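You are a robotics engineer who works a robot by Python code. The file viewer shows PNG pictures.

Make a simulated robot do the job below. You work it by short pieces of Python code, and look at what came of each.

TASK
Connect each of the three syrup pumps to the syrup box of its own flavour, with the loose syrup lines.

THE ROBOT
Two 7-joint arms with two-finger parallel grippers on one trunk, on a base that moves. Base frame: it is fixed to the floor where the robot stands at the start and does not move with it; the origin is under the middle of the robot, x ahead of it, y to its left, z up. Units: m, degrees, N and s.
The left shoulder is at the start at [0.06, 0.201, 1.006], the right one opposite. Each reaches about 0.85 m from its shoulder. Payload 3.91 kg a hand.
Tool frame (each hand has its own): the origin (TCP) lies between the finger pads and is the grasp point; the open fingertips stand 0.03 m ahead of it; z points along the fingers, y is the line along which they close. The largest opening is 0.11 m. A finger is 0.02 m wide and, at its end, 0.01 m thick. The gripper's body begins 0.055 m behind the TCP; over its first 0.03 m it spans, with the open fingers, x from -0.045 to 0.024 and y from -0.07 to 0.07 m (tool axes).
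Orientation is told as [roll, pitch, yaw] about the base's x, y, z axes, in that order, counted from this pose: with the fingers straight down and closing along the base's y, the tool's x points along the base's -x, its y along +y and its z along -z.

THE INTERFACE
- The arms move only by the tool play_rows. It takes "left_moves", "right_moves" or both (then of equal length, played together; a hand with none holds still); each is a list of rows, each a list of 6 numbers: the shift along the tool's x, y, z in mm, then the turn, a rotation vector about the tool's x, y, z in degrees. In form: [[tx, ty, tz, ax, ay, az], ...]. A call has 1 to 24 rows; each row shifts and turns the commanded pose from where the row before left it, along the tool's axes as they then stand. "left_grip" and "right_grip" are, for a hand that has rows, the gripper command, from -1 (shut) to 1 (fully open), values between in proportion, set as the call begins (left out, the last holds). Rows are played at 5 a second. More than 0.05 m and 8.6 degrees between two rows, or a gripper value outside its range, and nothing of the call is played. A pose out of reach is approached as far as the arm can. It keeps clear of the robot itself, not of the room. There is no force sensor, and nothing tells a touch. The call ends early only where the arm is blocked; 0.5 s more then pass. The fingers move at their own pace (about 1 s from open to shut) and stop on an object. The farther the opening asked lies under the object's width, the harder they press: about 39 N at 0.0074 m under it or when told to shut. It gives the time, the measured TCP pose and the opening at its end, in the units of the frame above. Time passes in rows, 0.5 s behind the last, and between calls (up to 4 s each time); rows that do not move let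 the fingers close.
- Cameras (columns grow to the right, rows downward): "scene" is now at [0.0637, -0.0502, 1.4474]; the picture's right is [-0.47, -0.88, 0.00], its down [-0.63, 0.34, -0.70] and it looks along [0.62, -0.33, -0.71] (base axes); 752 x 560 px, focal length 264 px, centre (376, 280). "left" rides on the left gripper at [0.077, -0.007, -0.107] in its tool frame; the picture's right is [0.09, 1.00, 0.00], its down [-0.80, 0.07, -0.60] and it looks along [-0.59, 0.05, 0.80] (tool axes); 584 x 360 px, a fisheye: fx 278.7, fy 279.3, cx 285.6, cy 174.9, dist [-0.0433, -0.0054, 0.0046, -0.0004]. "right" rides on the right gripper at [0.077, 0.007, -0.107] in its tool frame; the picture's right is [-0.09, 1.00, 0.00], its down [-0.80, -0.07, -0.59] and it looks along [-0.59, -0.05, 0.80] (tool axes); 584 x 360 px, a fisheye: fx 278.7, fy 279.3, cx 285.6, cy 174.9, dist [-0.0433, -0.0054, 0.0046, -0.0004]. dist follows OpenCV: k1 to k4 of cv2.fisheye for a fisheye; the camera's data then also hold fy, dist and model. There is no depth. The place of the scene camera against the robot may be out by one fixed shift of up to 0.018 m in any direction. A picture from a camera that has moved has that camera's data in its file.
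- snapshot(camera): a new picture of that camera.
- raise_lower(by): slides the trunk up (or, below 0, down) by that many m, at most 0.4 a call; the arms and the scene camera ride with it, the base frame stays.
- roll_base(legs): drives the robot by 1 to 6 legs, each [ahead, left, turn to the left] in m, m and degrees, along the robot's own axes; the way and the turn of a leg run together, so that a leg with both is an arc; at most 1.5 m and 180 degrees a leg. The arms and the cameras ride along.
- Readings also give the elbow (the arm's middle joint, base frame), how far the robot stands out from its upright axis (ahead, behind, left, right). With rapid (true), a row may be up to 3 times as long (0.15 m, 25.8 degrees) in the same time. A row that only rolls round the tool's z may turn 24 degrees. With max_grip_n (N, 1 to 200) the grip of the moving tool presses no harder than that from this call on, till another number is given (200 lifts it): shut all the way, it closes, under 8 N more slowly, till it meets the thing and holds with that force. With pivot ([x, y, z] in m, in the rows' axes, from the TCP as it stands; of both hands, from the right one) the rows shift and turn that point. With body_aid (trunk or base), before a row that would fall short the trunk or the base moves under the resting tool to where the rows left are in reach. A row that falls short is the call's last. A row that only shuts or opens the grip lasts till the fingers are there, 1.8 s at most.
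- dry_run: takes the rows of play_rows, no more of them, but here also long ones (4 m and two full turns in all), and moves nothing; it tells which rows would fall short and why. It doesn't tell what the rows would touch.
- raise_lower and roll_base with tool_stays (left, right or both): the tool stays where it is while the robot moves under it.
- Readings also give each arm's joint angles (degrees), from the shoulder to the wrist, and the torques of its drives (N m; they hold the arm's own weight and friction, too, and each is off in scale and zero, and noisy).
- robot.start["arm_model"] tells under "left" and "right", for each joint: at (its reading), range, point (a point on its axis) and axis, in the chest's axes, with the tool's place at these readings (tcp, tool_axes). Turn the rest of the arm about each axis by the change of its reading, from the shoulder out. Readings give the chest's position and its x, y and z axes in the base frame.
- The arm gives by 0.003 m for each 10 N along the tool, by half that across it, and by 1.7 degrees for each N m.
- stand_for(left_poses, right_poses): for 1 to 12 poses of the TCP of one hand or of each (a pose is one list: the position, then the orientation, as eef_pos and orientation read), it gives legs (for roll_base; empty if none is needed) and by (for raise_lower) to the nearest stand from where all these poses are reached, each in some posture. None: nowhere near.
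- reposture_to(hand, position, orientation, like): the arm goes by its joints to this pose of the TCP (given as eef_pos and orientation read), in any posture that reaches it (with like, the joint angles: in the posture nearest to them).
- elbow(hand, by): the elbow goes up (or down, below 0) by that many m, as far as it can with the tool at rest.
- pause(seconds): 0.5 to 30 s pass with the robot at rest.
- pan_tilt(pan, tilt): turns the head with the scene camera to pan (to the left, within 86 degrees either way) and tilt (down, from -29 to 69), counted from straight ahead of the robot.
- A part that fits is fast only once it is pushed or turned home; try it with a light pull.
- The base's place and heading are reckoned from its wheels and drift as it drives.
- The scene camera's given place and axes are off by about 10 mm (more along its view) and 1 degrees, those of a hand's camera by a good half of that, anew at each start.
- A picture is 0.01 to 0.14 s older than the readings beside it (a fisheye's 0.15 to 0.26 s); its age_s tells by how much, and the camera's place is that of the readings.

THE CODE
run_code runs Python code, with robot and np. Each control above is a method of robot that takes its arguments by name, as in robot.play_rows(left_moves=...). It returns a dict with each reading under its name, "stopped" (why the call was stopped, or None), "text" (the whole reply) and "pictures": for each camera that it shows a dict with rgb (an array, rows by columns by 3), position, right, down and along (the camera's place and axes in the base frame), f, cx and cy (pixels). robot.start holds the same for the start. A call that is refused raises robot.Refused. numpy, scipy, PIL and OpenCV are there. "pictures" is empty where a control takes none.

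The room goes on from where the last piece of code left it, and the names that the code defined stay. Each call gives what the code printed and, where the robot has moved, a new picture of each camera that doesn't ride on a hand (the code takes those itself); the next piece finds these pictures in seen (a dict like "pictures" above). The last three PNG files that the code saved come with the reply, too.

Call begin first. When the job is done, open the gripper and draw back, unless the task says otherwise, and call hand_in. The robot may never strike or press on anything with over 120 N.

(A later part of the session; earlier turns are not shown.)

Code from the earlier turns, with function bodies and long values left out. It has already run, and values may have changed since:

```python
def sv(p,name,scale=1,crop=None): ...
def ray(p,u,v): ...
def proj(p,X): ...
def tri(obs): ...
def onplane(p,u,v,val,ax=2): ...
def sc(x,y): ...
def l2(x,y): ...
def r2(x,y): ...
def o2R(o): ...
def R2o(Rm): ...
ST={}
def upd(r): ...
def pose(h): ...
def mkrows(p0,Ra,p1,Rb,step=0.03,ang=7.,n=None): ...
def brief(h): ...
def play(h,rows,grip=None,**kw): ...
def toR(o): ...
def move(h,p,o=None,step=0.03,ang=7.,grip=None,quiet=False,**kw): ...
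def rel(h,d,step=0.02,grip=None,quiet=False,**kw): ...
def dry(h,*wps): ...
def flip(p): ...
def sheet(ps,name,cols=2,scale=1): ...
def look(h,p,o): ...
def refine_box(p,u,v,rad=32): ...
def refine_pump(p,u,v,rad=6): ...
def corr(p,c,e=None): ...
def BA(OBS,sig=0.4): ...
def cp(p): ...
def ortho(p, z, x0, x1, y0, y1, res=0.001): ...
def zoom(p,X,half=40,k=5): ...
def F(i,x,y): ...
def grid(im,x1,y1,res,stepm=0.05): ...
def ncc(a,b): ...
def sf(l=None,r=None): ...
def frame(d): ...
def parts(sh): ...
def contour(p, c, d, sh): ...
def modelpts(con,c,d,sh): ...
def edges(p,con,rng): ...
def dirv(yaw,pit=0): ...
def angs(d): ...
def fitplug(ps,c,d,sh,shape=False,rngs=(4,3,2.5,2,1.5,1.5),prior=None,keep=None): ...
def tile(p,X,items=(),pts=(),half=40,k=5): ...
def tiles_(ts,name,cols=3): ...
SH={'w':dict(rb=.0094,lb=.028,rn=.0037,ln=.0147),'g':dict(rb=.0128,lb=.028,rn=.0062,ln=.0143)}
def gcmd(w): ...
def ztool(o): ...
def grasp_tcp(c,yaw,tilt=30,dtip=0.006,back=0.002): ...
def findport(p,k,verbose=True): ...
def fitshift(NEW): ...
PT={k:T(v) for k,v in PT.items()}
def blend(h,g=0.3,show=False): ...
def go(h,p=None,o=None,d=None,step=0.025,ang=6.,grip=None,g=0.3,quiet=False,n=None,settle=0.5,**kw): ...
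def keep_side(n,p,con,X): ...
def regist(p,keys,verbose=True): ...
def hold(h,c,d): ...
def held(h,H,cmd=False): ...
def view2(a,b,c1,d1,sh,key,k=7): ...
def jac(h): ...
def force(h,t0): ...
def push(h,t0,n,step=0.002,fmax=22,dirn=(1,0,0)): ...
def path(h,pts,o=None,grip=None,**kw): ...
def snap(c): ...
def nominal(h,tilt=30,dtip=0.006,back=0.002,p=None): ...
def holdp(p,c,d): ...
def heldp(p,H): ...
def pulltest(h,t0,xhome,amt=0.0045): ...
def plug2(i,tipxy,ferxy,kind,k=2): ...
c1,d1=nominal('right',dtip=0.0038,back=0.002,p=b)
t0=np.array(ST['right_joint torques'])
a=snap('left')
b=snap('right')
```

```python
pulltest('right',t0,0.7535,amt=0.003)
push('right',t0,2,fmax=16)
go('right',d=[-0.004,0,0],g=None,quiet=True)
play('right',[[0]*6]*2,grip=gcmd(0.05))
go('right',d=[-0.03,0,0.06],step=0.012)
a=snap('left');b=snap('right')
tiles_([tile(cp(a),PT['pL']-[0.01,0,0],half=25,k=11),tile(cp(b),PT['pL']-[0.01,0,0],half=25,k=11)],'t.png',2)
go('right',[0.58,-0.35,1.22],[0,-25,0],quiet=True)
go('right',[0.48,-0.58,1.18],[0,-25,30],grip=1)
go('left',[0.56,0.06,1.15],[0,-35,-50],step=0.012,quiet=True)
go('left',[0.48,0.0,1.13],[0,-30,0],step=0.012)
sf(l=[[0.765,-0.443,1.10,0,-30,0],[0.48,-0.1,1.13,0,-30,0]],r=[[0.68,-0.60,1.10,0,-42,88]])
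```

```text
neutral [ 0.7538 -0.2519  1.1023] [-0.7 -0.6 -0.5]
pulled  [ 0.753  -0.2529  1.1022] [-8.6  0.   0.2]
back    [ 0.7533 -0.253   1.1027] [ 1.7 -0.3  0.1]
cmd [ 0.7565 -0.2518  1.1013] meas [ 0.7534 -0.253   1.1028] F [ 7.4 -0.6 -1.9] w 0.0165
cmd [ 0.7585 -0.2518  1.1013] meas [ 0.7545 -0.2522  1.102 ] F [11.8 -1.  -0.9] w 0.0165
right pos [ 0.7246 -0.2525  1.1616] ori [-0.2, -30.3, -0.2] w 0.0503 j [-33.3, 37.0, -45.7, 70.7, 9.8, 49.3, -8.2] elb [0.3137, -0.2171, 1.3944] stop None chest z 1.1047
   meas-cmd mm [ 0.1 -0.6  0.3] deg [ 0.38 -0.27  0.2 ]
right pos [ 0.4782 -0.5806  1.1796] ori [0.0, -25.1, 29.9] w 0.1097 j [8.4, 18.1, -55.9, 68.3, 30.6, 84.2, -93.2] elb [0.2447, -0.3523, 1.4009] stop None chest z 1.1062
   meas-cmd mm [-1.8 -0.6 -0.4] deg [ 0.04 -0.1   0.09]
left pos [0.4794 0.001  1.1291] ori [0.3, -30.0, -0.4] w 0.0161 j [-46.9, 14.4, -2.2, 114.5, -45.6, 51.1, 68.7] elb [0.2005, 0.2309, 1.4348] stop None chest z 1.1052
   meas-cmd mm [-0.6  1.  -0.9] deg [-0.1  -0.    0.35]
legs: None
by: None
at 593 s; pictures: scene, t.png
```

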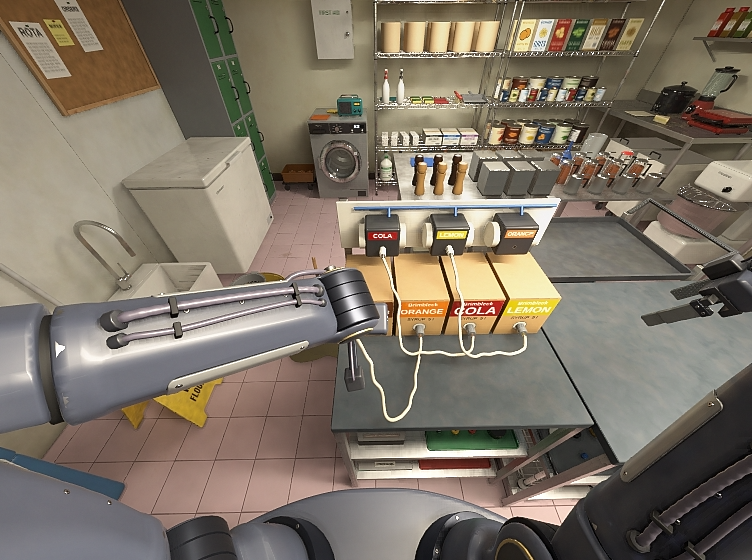

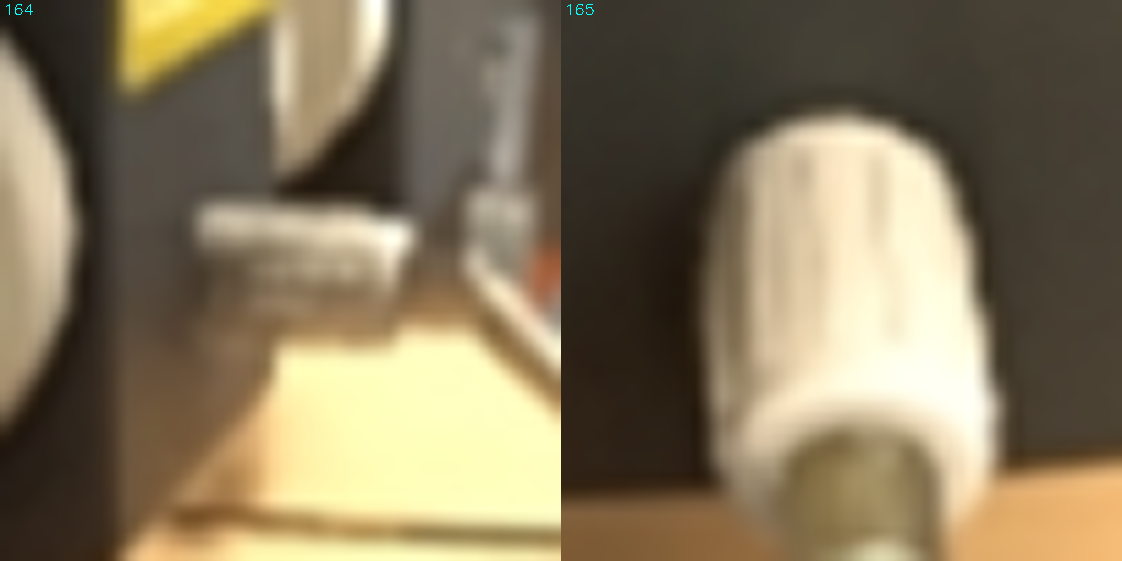

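```python
sf(l=[[0.765,-0.443,1.10,0,-30,0]])
sf(l=[[0.765,-0.443,1.10,0,-30,0],[0.55,-0.3,1.13,0,-30,0]])
sf(r=[[0.765,-0.443,1.10,0,-30,0]])
sc1=seen['scene']
for nm,(u,v) in {'T1 FL':(333,428),'T1 FR':(594,423),'T2 FL':(634,461),'T2 far right':(750,458)}.items(): print(nm,onplane(sc1,u,v,0.82))
print('T2 corner', onplane(cp(69),583-1074/2,359-588/2,0.82), 'T1 corner',onplane(cp(69),583-992/2,359-520/2,0.82))
r=upd(robot.pan_tilt(pan=-25,tilt=68));s1=snap('scene')
sv(s1,'s.png',1.5)
```

```text
legs: [[0.0, -0.15, 0.0], [0.0, 0.0, -60.0]]
by: 0.0
legs: [[0.0, -0.3, 0.0], [0.0, 0.0, -30.0]]
by: 0.0
legs: [[0.0, -0.075, 0.0], [0.0, 0.0, 15.0]]
by: 0.0
T1 FL [0.3635 0.0787 0.82  ]
T1 FR [ 0.3733 -0.5783  0.82  ]
T2 FL [ 0.2928 -0.6236  0.82  ]
T2 far right [ 0.298  -0.8967  0.82  ]
T2 corner [ 0.3166 -0.5848  0.82  ] T1 corner [ 0.3928 -0.5777  0.82  ]
at 595 s; pictures: scene, s.png
```

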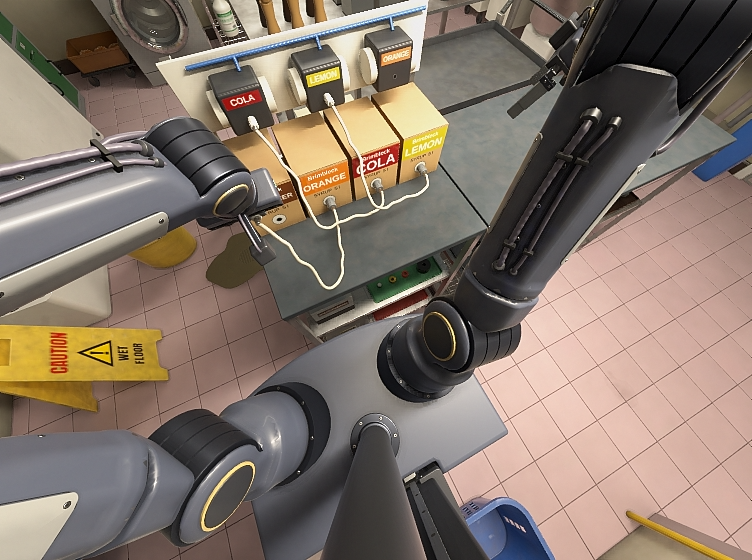

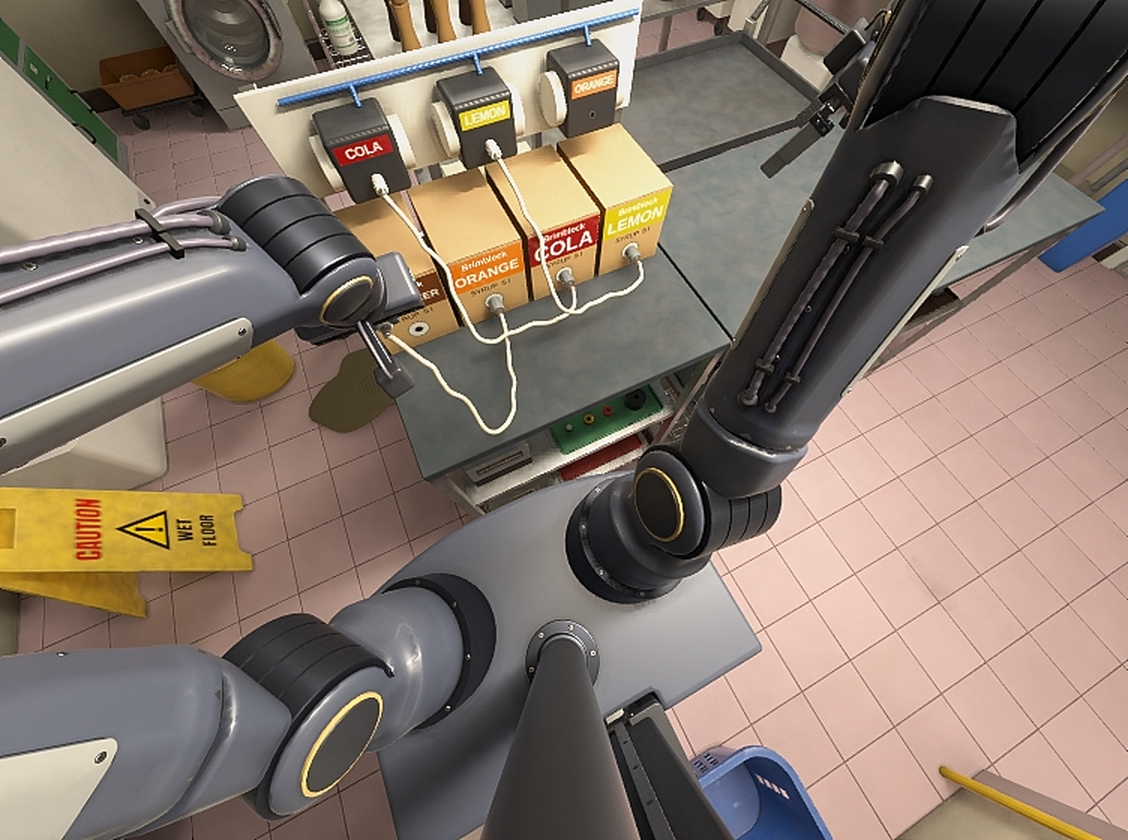

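```python
upd(robot.pan_tilt(pan=0,tilt=45))
for z in(0.15,0.22,0.3):
    print(z,[ (onplane(cp(i),583-x/2,359-y/2,z)-[0.083,-0.23,0]).round(3)[:2] for i,x,y in[(86,705,690),(86,722,635),(86,760,622),(86,850,628),(84,703,700),(84,722,655),(84,770,643),(82,720,685),(82,770,673)]])
print(tri([(cp(86),583-722/2,359-635/2),(cp(84),583-722/2,359-655/2),(cp(82),583-720/2,359-685/2)]))
def topview(i,z,cx,cy): return grid(ortho(i,z,cx-0.45,cx+0.45,cy-0.5,cy+0.5,0.002),cx+0.45,cy+0.5,0.002,0.1)
print('bin',onplane(s1,490,500,0.3),onplane(s1,555,558,0.3),onplane(s1,490,500,0.5))
print('chest corners',onplane(s1,508,431,0.87),onplane(s1,310,350,0.87))
```

```text
0.15 [array([ 0.231, -0.09 ]), array([ 0.211, -0.25 ]), array([ 0.126, -0.305]), array([-0.099, -0.312]), array([ 0.233, -0.123]), array([ 0.207, -0.251]), array([ 0.102, -0.303]), array([ 0.205, -0.247]), array([ 0.101, -0.294])]
0.22 [array([ 0.239, -0.042]), array([ 0.221, -0.19 ]), array([ 0.142, -0.241]), array([-0.067, -0.247]), array([ 0.241, -0.077]), array([ 0.216, -0.195]), array([ 0.119, -0.243]), array([ 0.215, -0.197]), array([ 0.119, -0.241])]
0.3 [array([0.248, 0.013]), array([ 0.231, -0.121]), array([ 0.159, -0.168]), array([-0.03 , -0.173]), array([ 0.249, -0.024]), array([ 0.227, -0.132]), array([ 0.138, -0.175]), array([ 0.226, -0.14 ]), array([ 0.138, -0.181])]
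(array([ 0.2952, -0.4545,  0.1814]), [array([-0.8,  0.1]), array([ 0.2, -0.2]), array([0.6, 0.1])])
bin [-0.4155 -0.2739  0.3   ] [-0.6475 -0.3859  0.3   ] [-0.3274 -0.2382  0.5   ]
chest corners [-0.0813 -0.2745  0.87  ] [0.2562 0.0505 0.87  ]
at 596 s; pictures: scene
```

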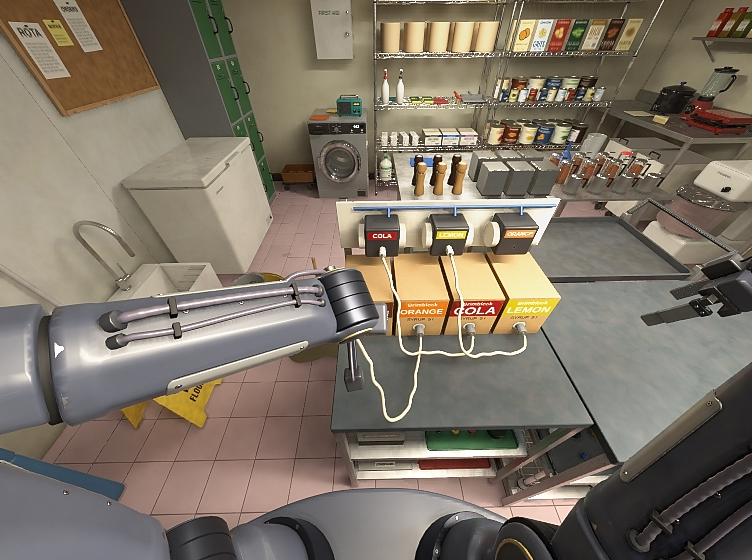

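```python
go('left',[0.47,-0.16,1.14],[0,-30,0],step=0.01)
go('right',[0.50,-0.48,1.18],[0,-25,30],quiet=True)
r=upd(robot.roll_base(legs=[[0,-0.31,0],[0,0,-12]],tool_stays='left'));print(r['text'])
upd(robot.pause(seconds=0.5))
CMD={h:pose(h) for h in('left','right')}
dry('left',([0.50,-0.40,1.15],[0,-30,0]),([0.765,-0.443,1.10],[0,-30,0]))
dry('right',([0.6,-0.65,1.15],[0,-40,80]),([0.675,-0.60,1.10],[0,-42,85]))
```

```text
left pos [ 0.4707 -0.1594  1.1401] ori [0.3, -29.9, -0.1] w 0.0161 j [-59.8, 35.5, 0.4, 91.7, -42.0, 61.4, 78.6] elb [0.2416, 0.1094, 1.4233] stop None chest z 1.1047
   meas-cmd mm [0.7 0.6 0.1] deg [-0.25  0.1   0.09]
time: 610.9
left_eef_pos: [0.4663, -0.1624, 1.1399]
left_orientation: [0.0, -29.9, -0.3]
left_grip_width: 0.0161
left_joint angles: [-32.2, -18.8, -13.5, 129.0, -45.8, 55.2, 47.3]
left_joint torques: [-0.1, 1.05, 1.94, -6.42, -0.48, -0.49, 0.1]
left_elbow: [0.1251, 0.0289, 1.3848]
right_eef_pos: [0.3932, -0.8627, 1.181]
right_orientation: [0.0, -25.1, 18.0]
right_grip_width: 0.1097
right_joint angles: [-17.1, 6.8, -56.5, 84.4, 14.5, 71.0, -74.3]
right_joint torques: [-2.42, -4.02, 1.31, -6.97, 0.37, -0.12, 0.0]
right_elbow: [0.1127, -0.6546, 1.4238]
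trunk travel left (down, up): [-0.55, 0.04]
robot x, y, heading: [0.0784, -0.3375, -11.8]
stands out: [0.467, 0.287, 0.438, 0.553]
chest position: [0.0807, -0.3353, 1.104]
chest axes: [[0.978, -0.2087, -0.0008], [0.2087, 0.978, 0.0003], [0.0007, -0.0004, 1.0]]
head pan, tilt: [-0.1, 45.0]
every row is in reach
every row is in reach
at 612 s; pictures: scene
```

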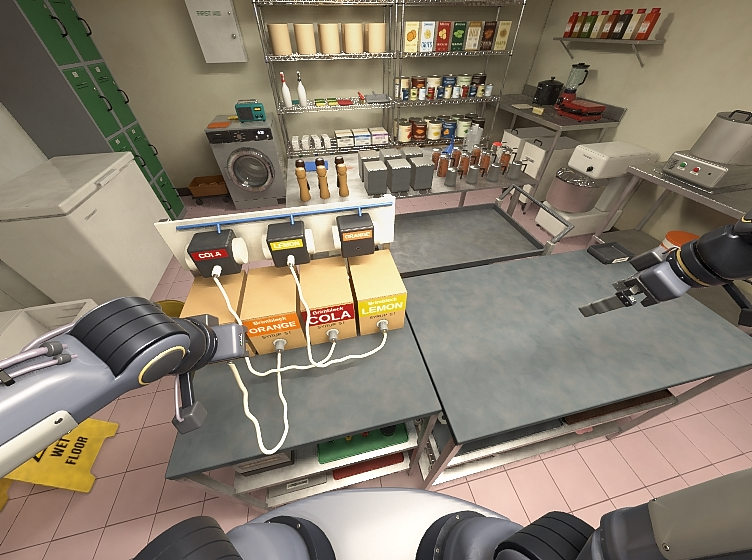

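```python
go('left',[0.50,-0.40,1.13],[0,-30,0],step=0.008)
upd(robot.pause(seconds=1));a0=snap('left')
go('left',[0.62,-0.46,1.14],[0,-30,0],step=0.008)
upd(robot.pause(seconds=1));a1=snap('left')
go('right',[0.56,-0.70,1.13],[0,-35,60],quiet=True)
b=snap('right')
sheet([a0,a1,b],'r.png',2,1)
for p in(a0,a1,b): findport(p,'pO')
```

```text
left pos [ 0.4995 -0.4013  1.1308] ori [0.1, -29.8, -0.5] w 0.0161 j [-43.1, 20.8, 1.4, 107.1, -48.0, 57.8, 79.6] elb [0.2731, -0.1406, 1.4296] stop None chest z 1.1066
   meas-cmd mm [-0.5 -1.3  0.8] deg [0.15 0.2  0.43]
left pos [ 0.6198 -0.4613  1.1422] ori [-0.4, -30.0, 0.2] w 0.0161 j [-36.3, 38.4, 0.6, 78.7, -44.8, 60.3, 65.8] elb [0.3404, -0.2098, 1.4004] stop None chest z 1.1066
   meas-cmd mm [-0.2 -1.3  2.2] deg [ 0.3  -0.   -0.17]
167 pO pred [247.6 216.9] res [-5.63 10.23]
168 pO pred [295.6 182.7] res [-1.69 -1.75]
at 629 s; pictures: scene, r.png
```

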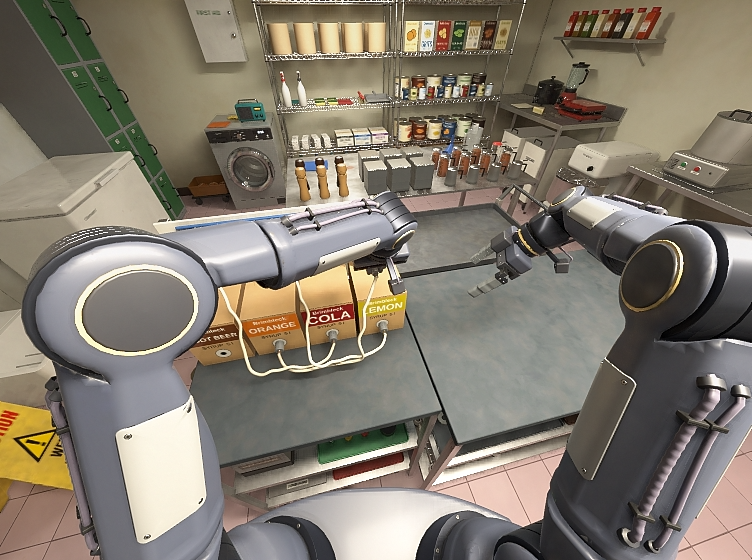

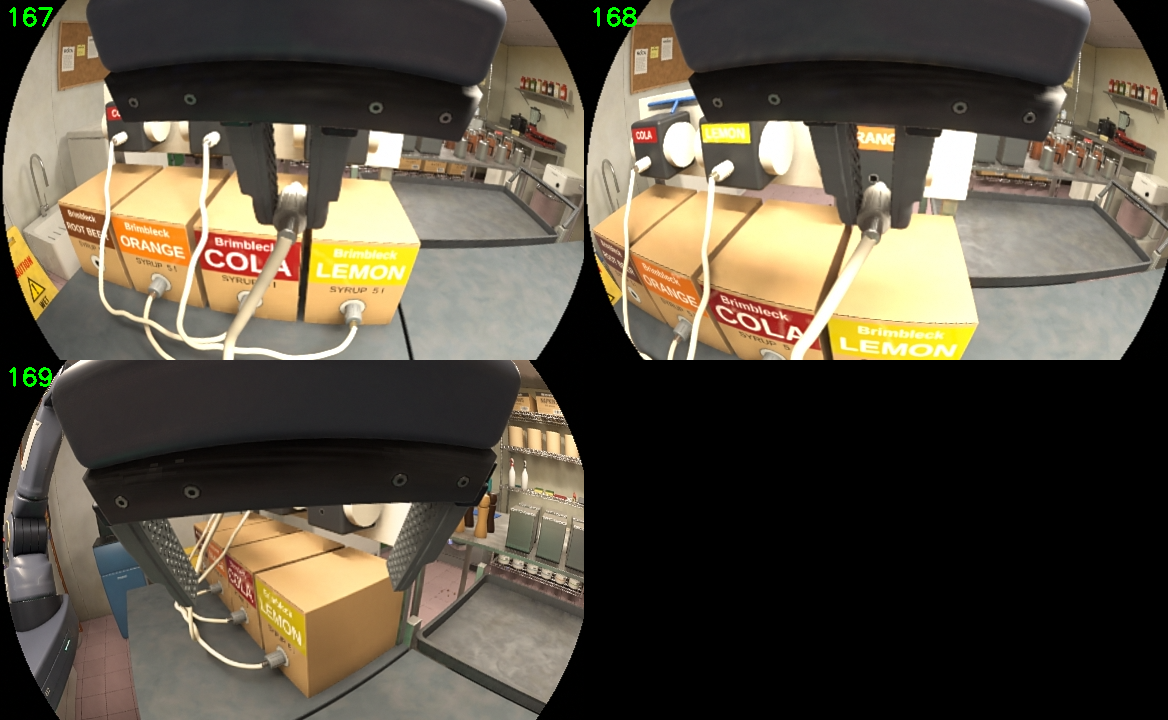

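```python
go('right',[0.63,-0.64,1.11],[0,-42,80],step=0.015,quiet=True)
go('right',[0.67,-0.60,1.10],[0,-42,82],step=0.01)
b=snap('right')
r1=findport(a1,'pO');r2=findport(b,'pO')
tiles_([tile(cp(a1),PT['pO'],pts=[PT['pO']],half=25,k=10),tile(cp(b),PT['pO'],pts=[PT['pO']],half=25,k=10)],'t.png',2)
print(tri([(cp(a1),*r1),(cp(b),*r2)]),PT['pO'])
sheet([b],'r.png',1,2)
```

```text
right pos [ 0.6698 -0.6     1.0996] ori [-0.3, -41.8, 82.1] w 0.1097 j [-8.1, 54.5, -26.0, 44.8, 42.0, 90.6, -104.7] elb [0.3557, -0.6324, 1.3019] stop None chest z 1.1053
   meas-cmd mm [-0.2  0.  -0.4] deg [ 0.23  0.2  -0.07]
168 pO pred [295.6 182.7] res [-1.69 -1.75]
170 pO pred [214.8 188.6] res [ 3.75 -2.63]
(array([ 0.7775, -0.4455,  1.0782]), [array([ 0.1, -1.1]), array([-0.4,  1. ])]) [ 0.7829 -0.4431  1.0792]
at 634 s; pictures: scene, t.png, r.png
```

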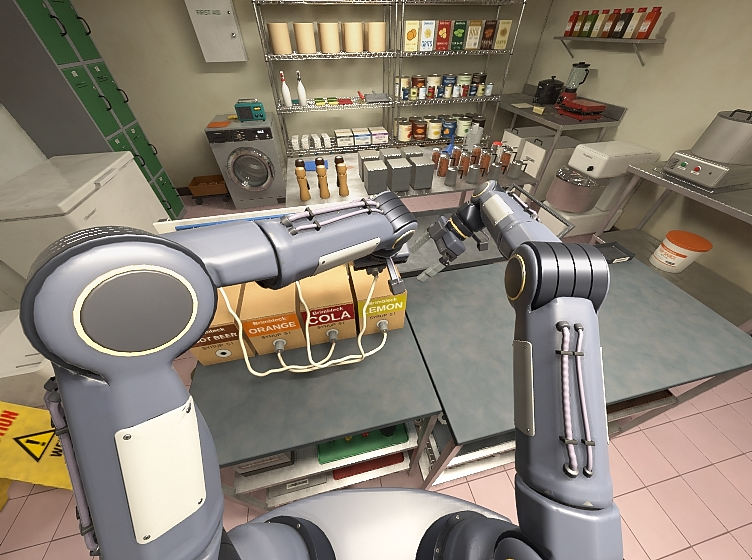

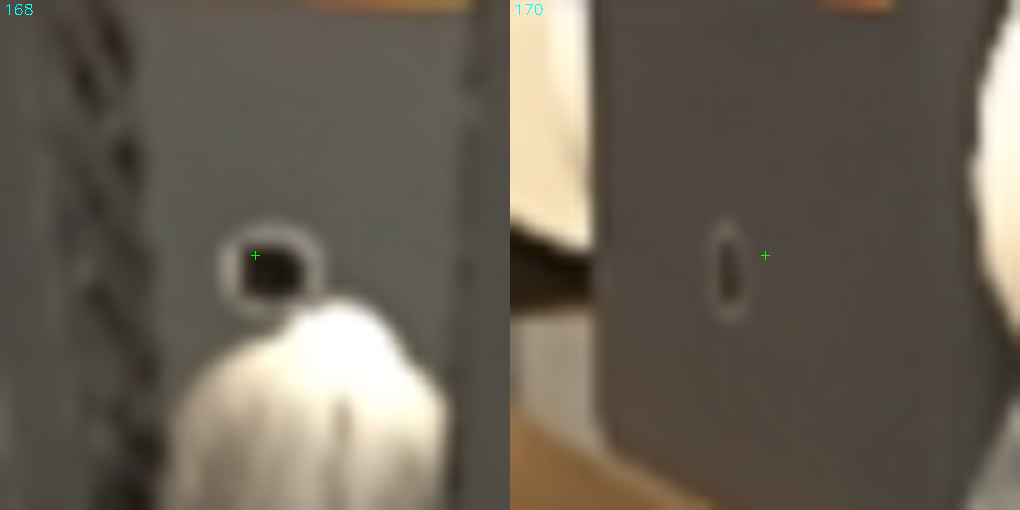

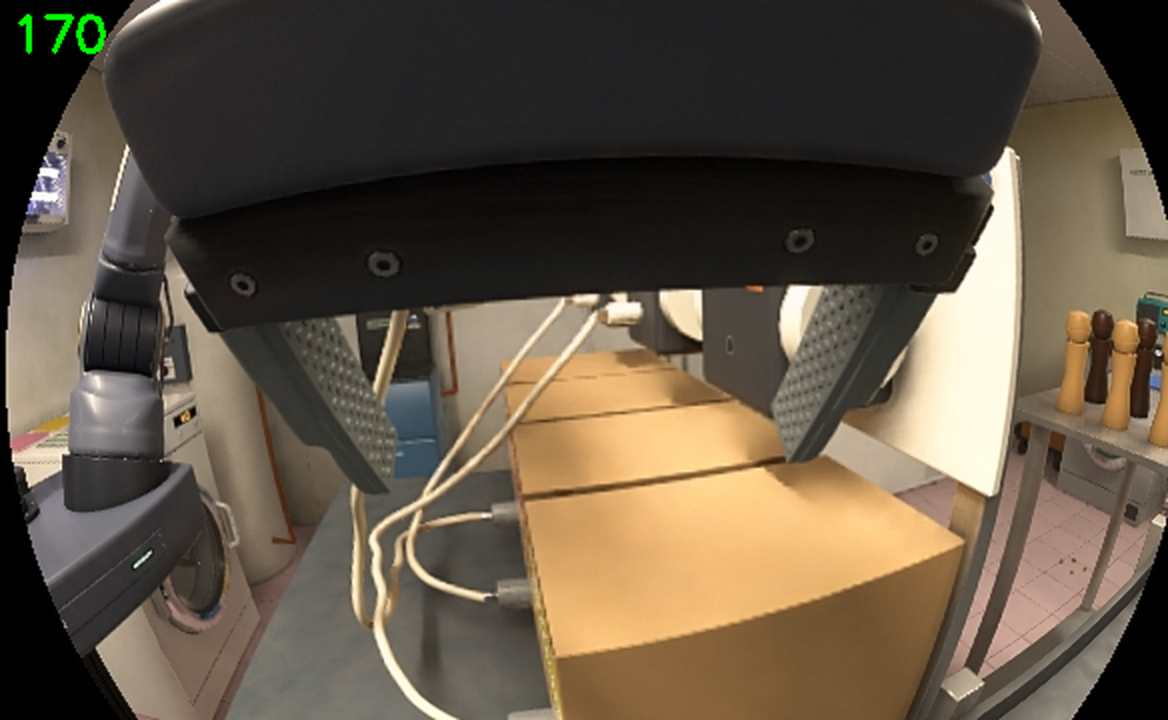

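```python
PT['pO']=np.array([0.7775,-0.4455,1.0782])
go('left',[0.69,-0.4467,1.115],[0,-30,0],step=0.008,quiet=True)
go('left',[0.720,-0.4467,1.100],[0,-30,0],step=0.005)
a=snap('right');b=snap('left')
c1,d1=nominal('left',dtip=0.0038,back=0.003,p=b);print(c1)
view2(a,b,c1,d1,SH['w'],'pO')
```

```text
left pos [ 0.7204 -0.4474  1.1004] ori [-0.2, -29.9, 0.2] w 0.0161 j [-26.8, 49.6, 0.1, 63.6, -43.0, 56.9, 54.8] elb [0.3995, -0.2331, 1.3502] stop None chest z 1.1053
   meas-cmd mm [ 0.4 -0.7  0.4] deg [ 0.1   0.1  -0.17]
[ 0.7362 -0.4473  1.0776]
at 640 s; pictures: scene, t.png
```

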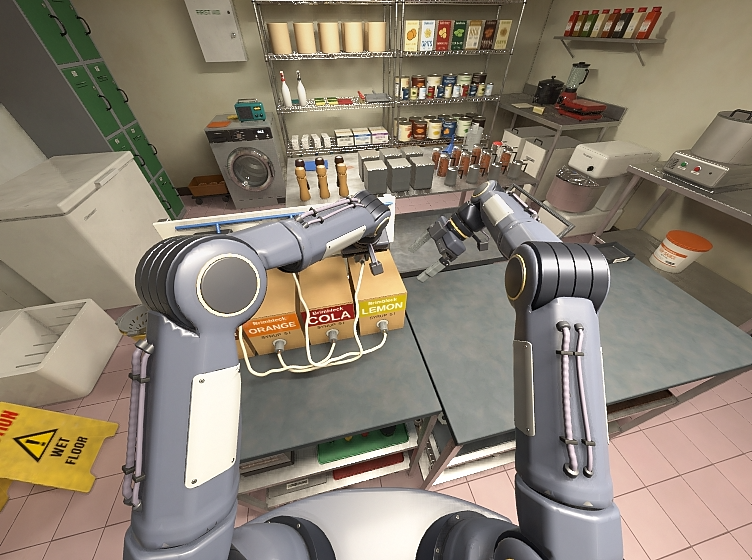

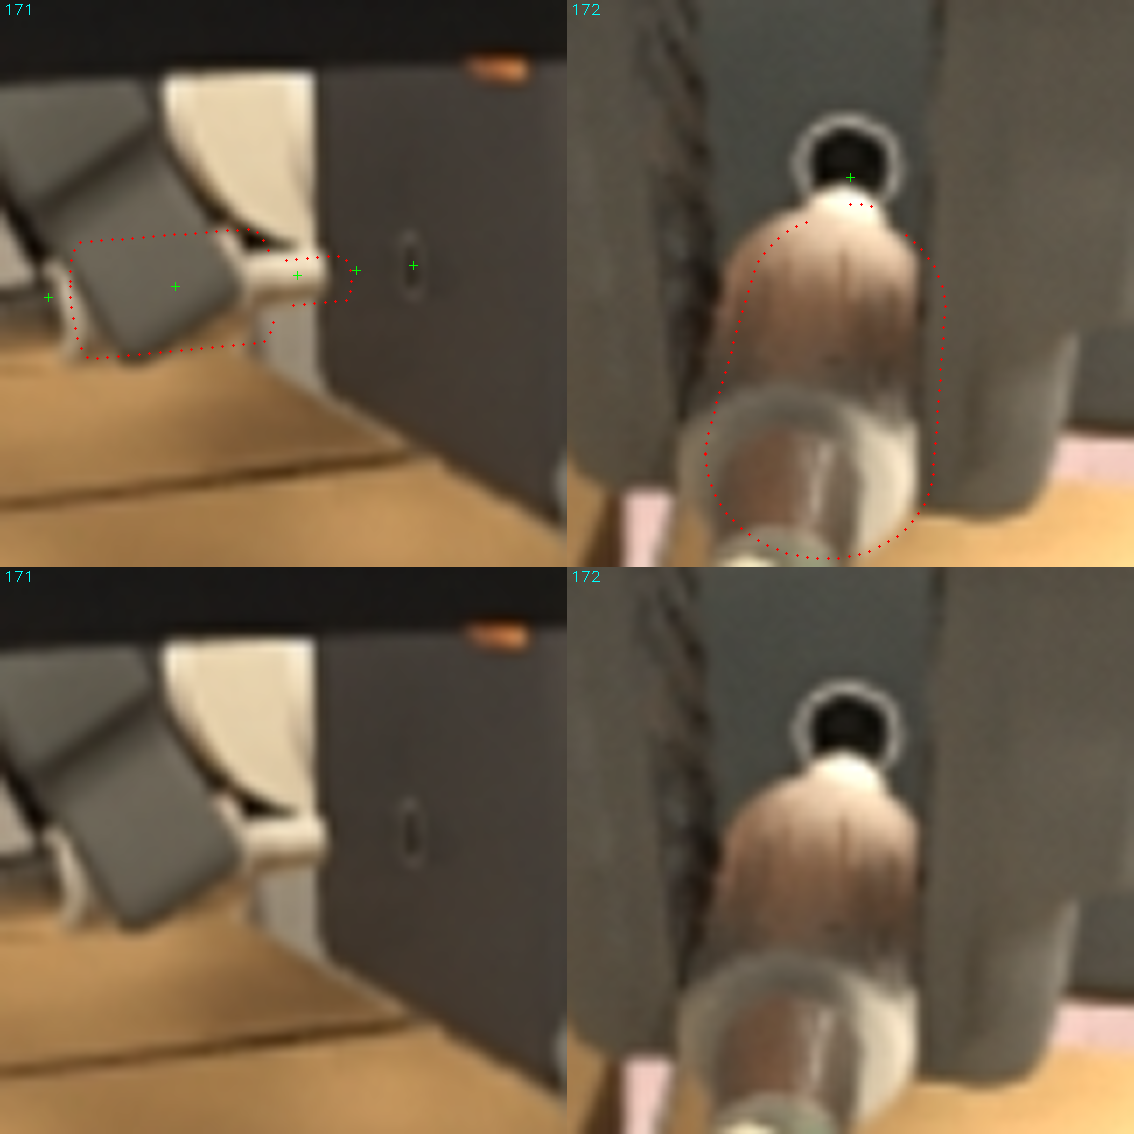

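```python
go('left',d=[0.010,0.0,0.0],step=0.003,g=None)
a=snap('right');b=snap('left')
tiles_([tile(cp(a),PT['pO']-[0.01,0,0],half=25,k=11),tile(cp(b),PT['pO']-[0.01,0,0],half=25,k=11)],'t.png',2)
```

```text
left pos [ 0.7308 -0.4462  1.1011] ori [-0.2, -29.9, 0.2] w 0.0161 j [-26.0, 50.8, 0.3, 61.1, -42.6, 57.6, 53.3] elb [0.4032, -0.236, 1.3451] stop None chest z 1.1053
at 642 s; pictures: scene, t.png
```

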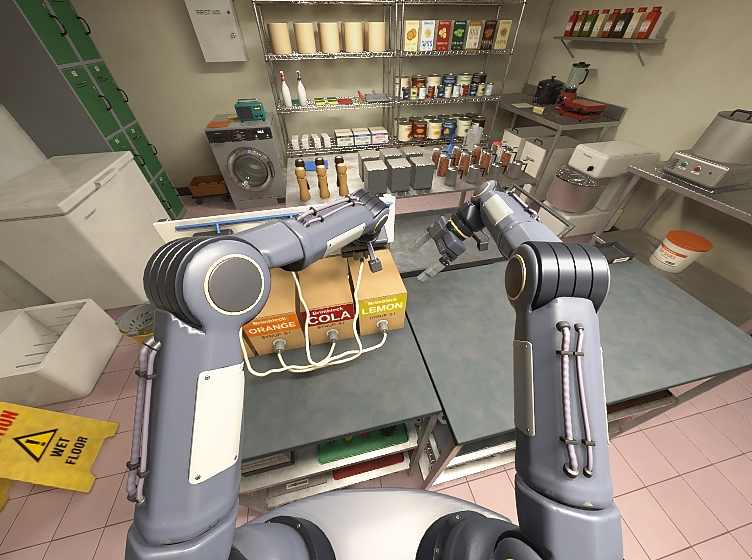

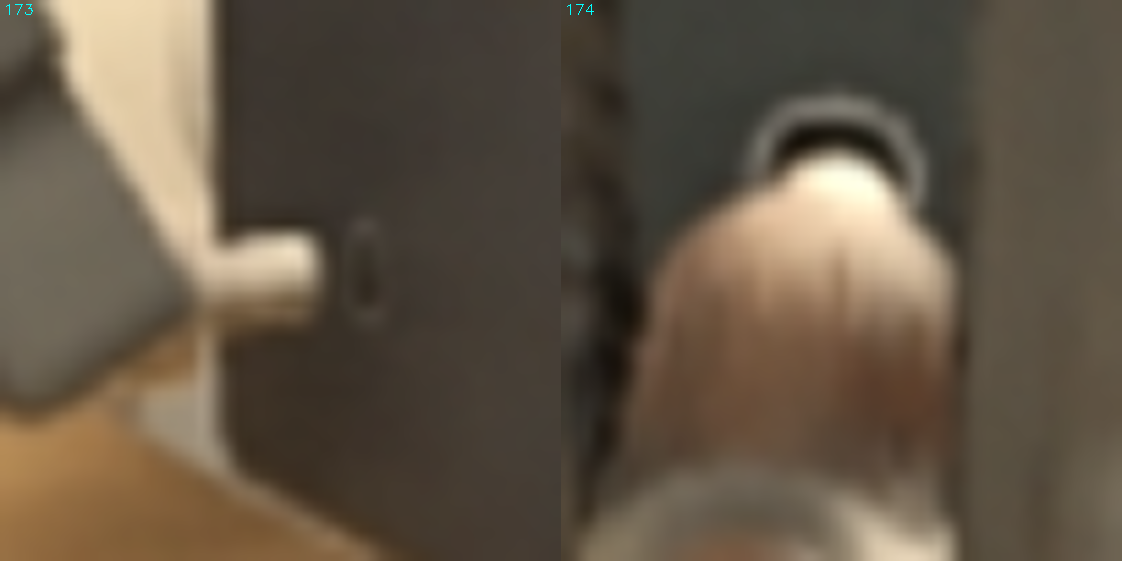

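```python
go('left',d=[0.001,0.0,0.0],g=None,quiet=True)
t0=np.array(ST['left_joint torques'])
push('left',t0,15,fmax=16)
a=snap('right');b=snap('left')
tiles_([tile(cp(a),PT['pO']-[0.01,0,0],half=25,k=11),tile(cp(b),PT['pO']-[0.01,0,0],half=25,k=11)],'t.png',2)
```

```text
cmd [ 0.7331 -0.4469  1.1001] meas [ 0.7332 -0.447   1.1004] F [ 0.2 -0.2  0.3] w 0.0161
cmd [ 0.7351 -0.4469  1.1001] meas [ 0.7353 -0.446   1.1012] F [-0.1  0.1  0.6] w 0.0161
cmd [ 0.7371 -0.4469  1.1001] meas [ 0.7369 -0.4465  1.1009] F [-0.2  0.1  0.6] w 0.0161
cmd [ 0.7391 -0.4469  1.1001] meas [ 0.7375 -0.4476  1.1003] F [ 1.7 -1.2  0.8] w 0.0161
cmd [ 0.7411 -0.4469  1.1001] meas [ 0.7394 -0.447   1.0997] F [ 1.7 -1.6  1.7] w 0.0161
cmd [ 0.7431 -0.4469  1.1001] meas [ 0.7424 -0.4465  1.1005] F [ 4.3 -2.1  1.7] w 0.0161
cmd [ 0.7451 -0.4469  1.1001] meas [ 0.7428 -0.4468  1.0996] F [ 2.7 -0.6  2.2] w 0.0161
cmd [ 0.7471 -0.4469  1.1001] meas [ 0.7448 -0.4467  1.1006] F [ 5.9 -1.   2.3] w 0.0161
cmd [ 0.7491 -0.4469  1.1001] meas [ 0.7469 -0.4467  1.1   ] F [ 7.6 -1.5  0.7] w 0.0161
cmd [ 0.7511 -0.4469  1.1001] meas [ 0.7455 -0.4465  1.0987] F [10.5 -2.6  1.4] w 0.0161
cmd [ 0.7531 -0.4469  1.1001] meas [ 0.7472 -0.4469  1.1007] F [14.3 -4.  -0.3] w 0.0161
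cmd [ 0.7551 -0.4469  1.1001] meas [ 0.7509 -0.4464  1.1   ] F [11.1 -3.2  0.5] w 0.0161
cmd [ 0.7571 -0.4469  1.1001] meas [ 0.7509 -0.447   1.1004] F [15.3 -4.6  0.7] w 0.0161
cmd [ 0.7591 -0.4469  1.1001] meas [ 0.7511 -0.4471  1.1006] F [19.8 -6.2 -0.5] w 0.0161
at 658 s; pictures: scene, t.png
```

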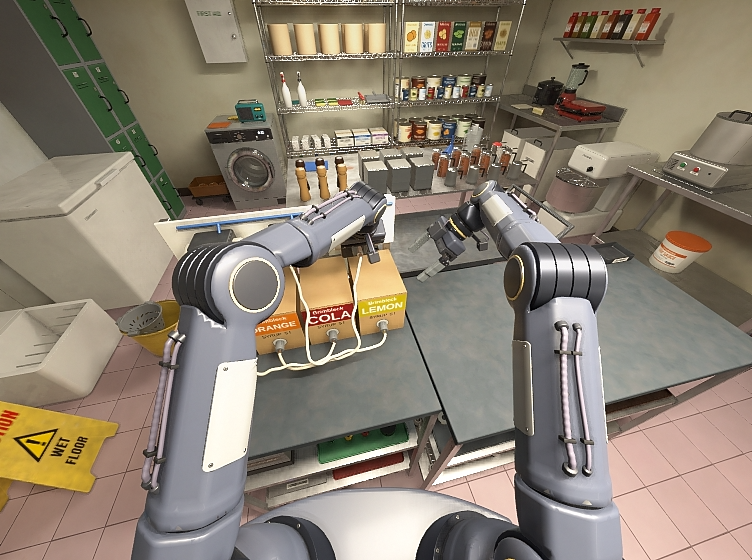

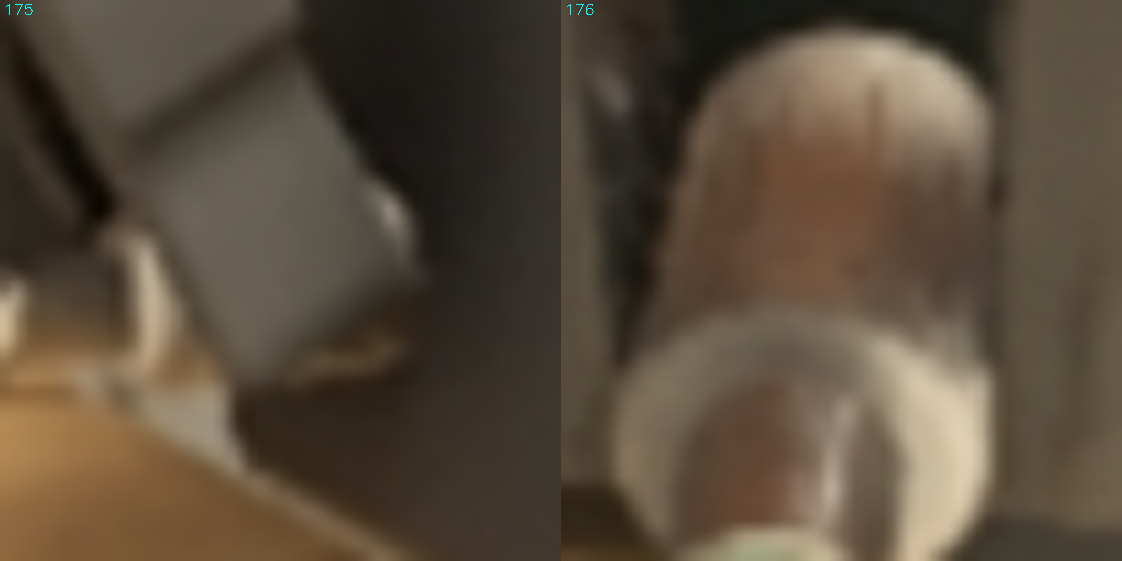

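```python
pulltest('left',t0,0.7505,amt=0.0035)
push('left',t0,2,fmax=16)
go('left',d=[-0.004,0,0],g=None,quiet=True)
play('left',[[0]*6]*2,grip=gcmd(0.05))
go('left',d=[-0.03,0,0.06],step=0.012)
a=snap('right');b=snap('left')
tiles_([tile(cp(a),PT['pO']-[0.01,0,0],half=25,k=11),tile(cp(b),PT['pO']-[0.01,0,0],half=25,k=11)],'t.png',2)
go('left',[0.55,-0.35,1.24],[0,-25,0],quiet=True)
go('left',[0.48,-0.02,1.22],[0,-25,-10],grip=1)
c=snap('right');sheet([c],'r.png',1,2)
```

```text
neutral [ 0.7506 -0.4469  1.1002] [ 0.8 -1.9  1.1]
pulled  [ 0.7504 -0.4463  1.0995] [-9.4  1.5  2.3]
back    [ 0.7505 -0.4465  1.0998] [-0.  -1.2  0.6]
cmd [ 0.7535 -0.4469  1.1001] meas [ 0.7507 -0.4466  1.0999] F [ 5.1 -1.7  0.2] w 0.0162
cmd [ 0.7555 -0.4469  1.1001] meas [ 0.7496 -0.4468  1.1001] F [ 9.3 -2.8  0. ] w 0.0162
left pos [ 0.7212 -0.4478  1.1611] ori [0.0, -29.6, 0.2] w 0.05 j [-28.3, 48.2, 0.9, 55.1, -40.2, 66.0, 49.1] elb [0.3892, -0.2294, 1.3579] stop None chest z 1.1051
   meas-cmd mm [-0.3 -0.9  1. ] deg [-0.13  0.37 -0.12]
left pos [ 0.48   -0.0196  1.221 ] ori [0.0, -25.1, -9.7] w 0.11 j [-19.2, -24.5, -24.6, 105.0, -28.1, 70.3, -5.0] elb [0.0823, 0.0262, 1.3778] stop None chest z 1.1044
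   meas-cmd mm [0.  0.4 1. ] deg [-0.13 -0.1  -0.27]
at 674 s; pictures: scene, t.png, r.png
```

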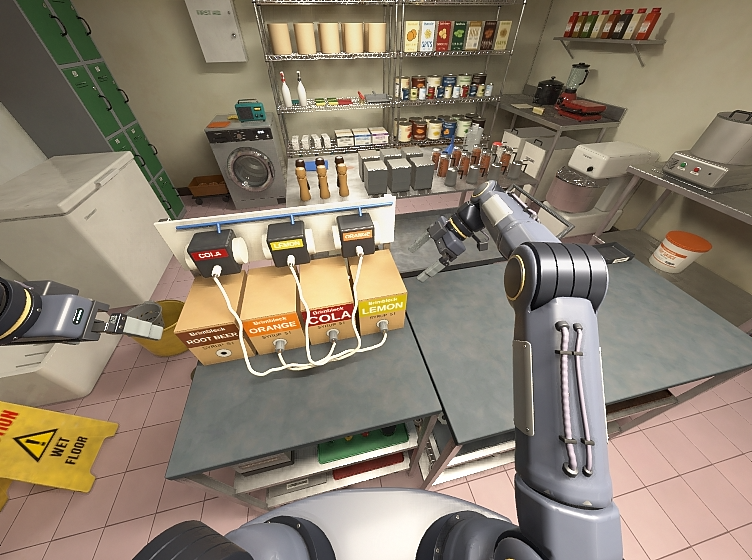

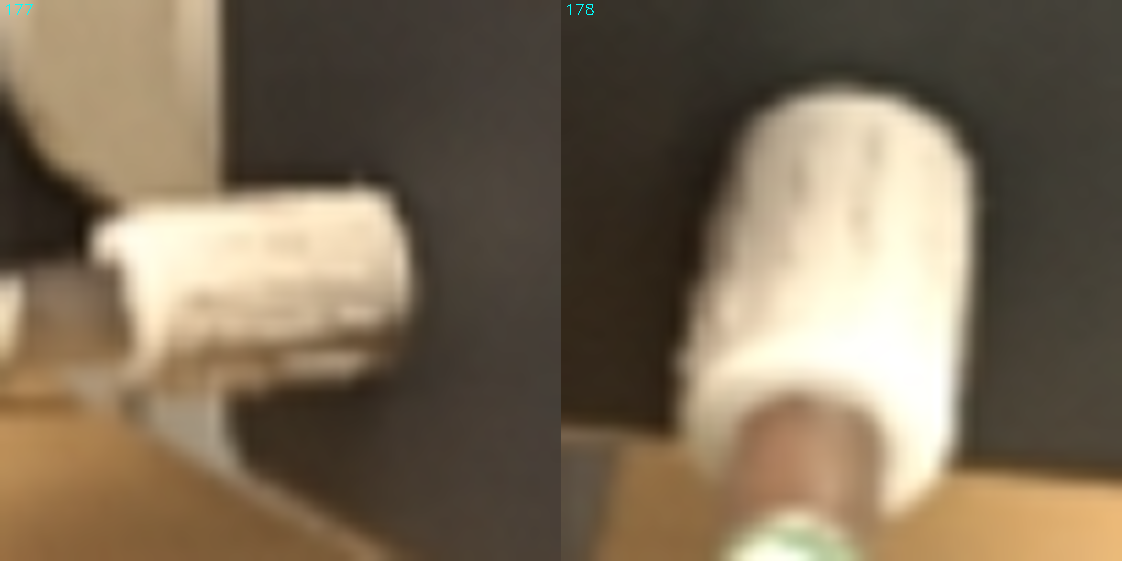

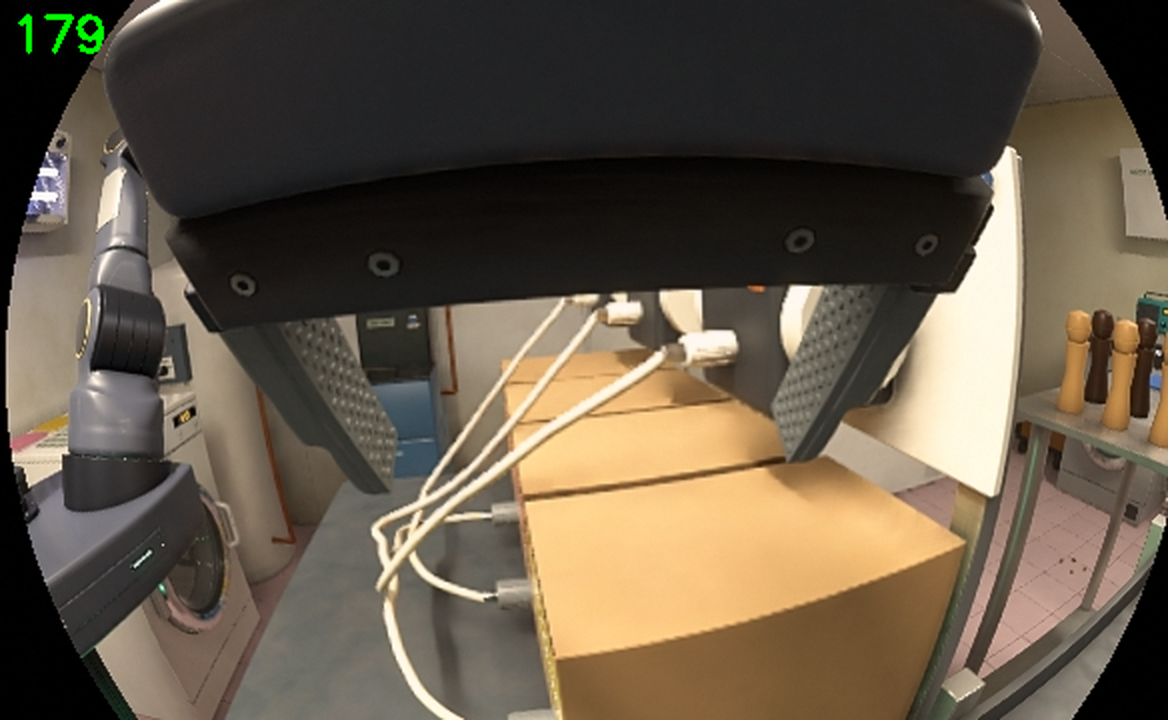

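```python
go('right',[0.52,-0.70,1.18],[0,-30,40],quiet=True)
go('right',[0.42,-0.72,1.22],[0,-10,0],quiet=True)
upd(robot.pause(seconds=5))
go('left',[0.50,-0.27,1.03],[0,-38,0],quiet=True);a=snap('left')
go('left',[0.52,-0.27,1.17],[0,-32,0],quiet=True);b=snap('left')
go('left',[0.52,-0.06,0.99],[0,-30,-45],quiet=True);c=snap('left')
go('left',[0.42,0.05,1.22],[0,-10,0])
brief('right')
upd(robot.pan_tilt(pan=18,tilt=42));s1=snap('scene')
sheet([a,c],'r.png',1,2)
sv(s1,'s.png',4,(230,190,530,420))
findport(c,'bR')
```

```text
left pos [0.419  0.0505 1.2189] ori [0.3, -10.0, 0.1] w 0.11 j [12.4, -20.7, -14.8, 98.6, -20.2, 82.2, -17.4] elb [0.0857, -0.044, 1.4114] stop None chest z 1.1053
   meas-cmd mm [-1.   0.5 -1.1] deg [-0.32  0.   -0.1 ]
right pos [ 0.4202 -0.7208  1.2204] ori [-0.3, -10.1, 0.3] w 0.1097 j [-52.6, 1.3, -52.9, 89.4, -16.9, 79.7, -12.7] elb [0.0829, -0.6555, 1.4238] stop None chest z 1.1053
182 bR pred [413.4 105.7] res [-0.67 -0.31]
at 699 s; pictures: scene, r.png, s.png
```

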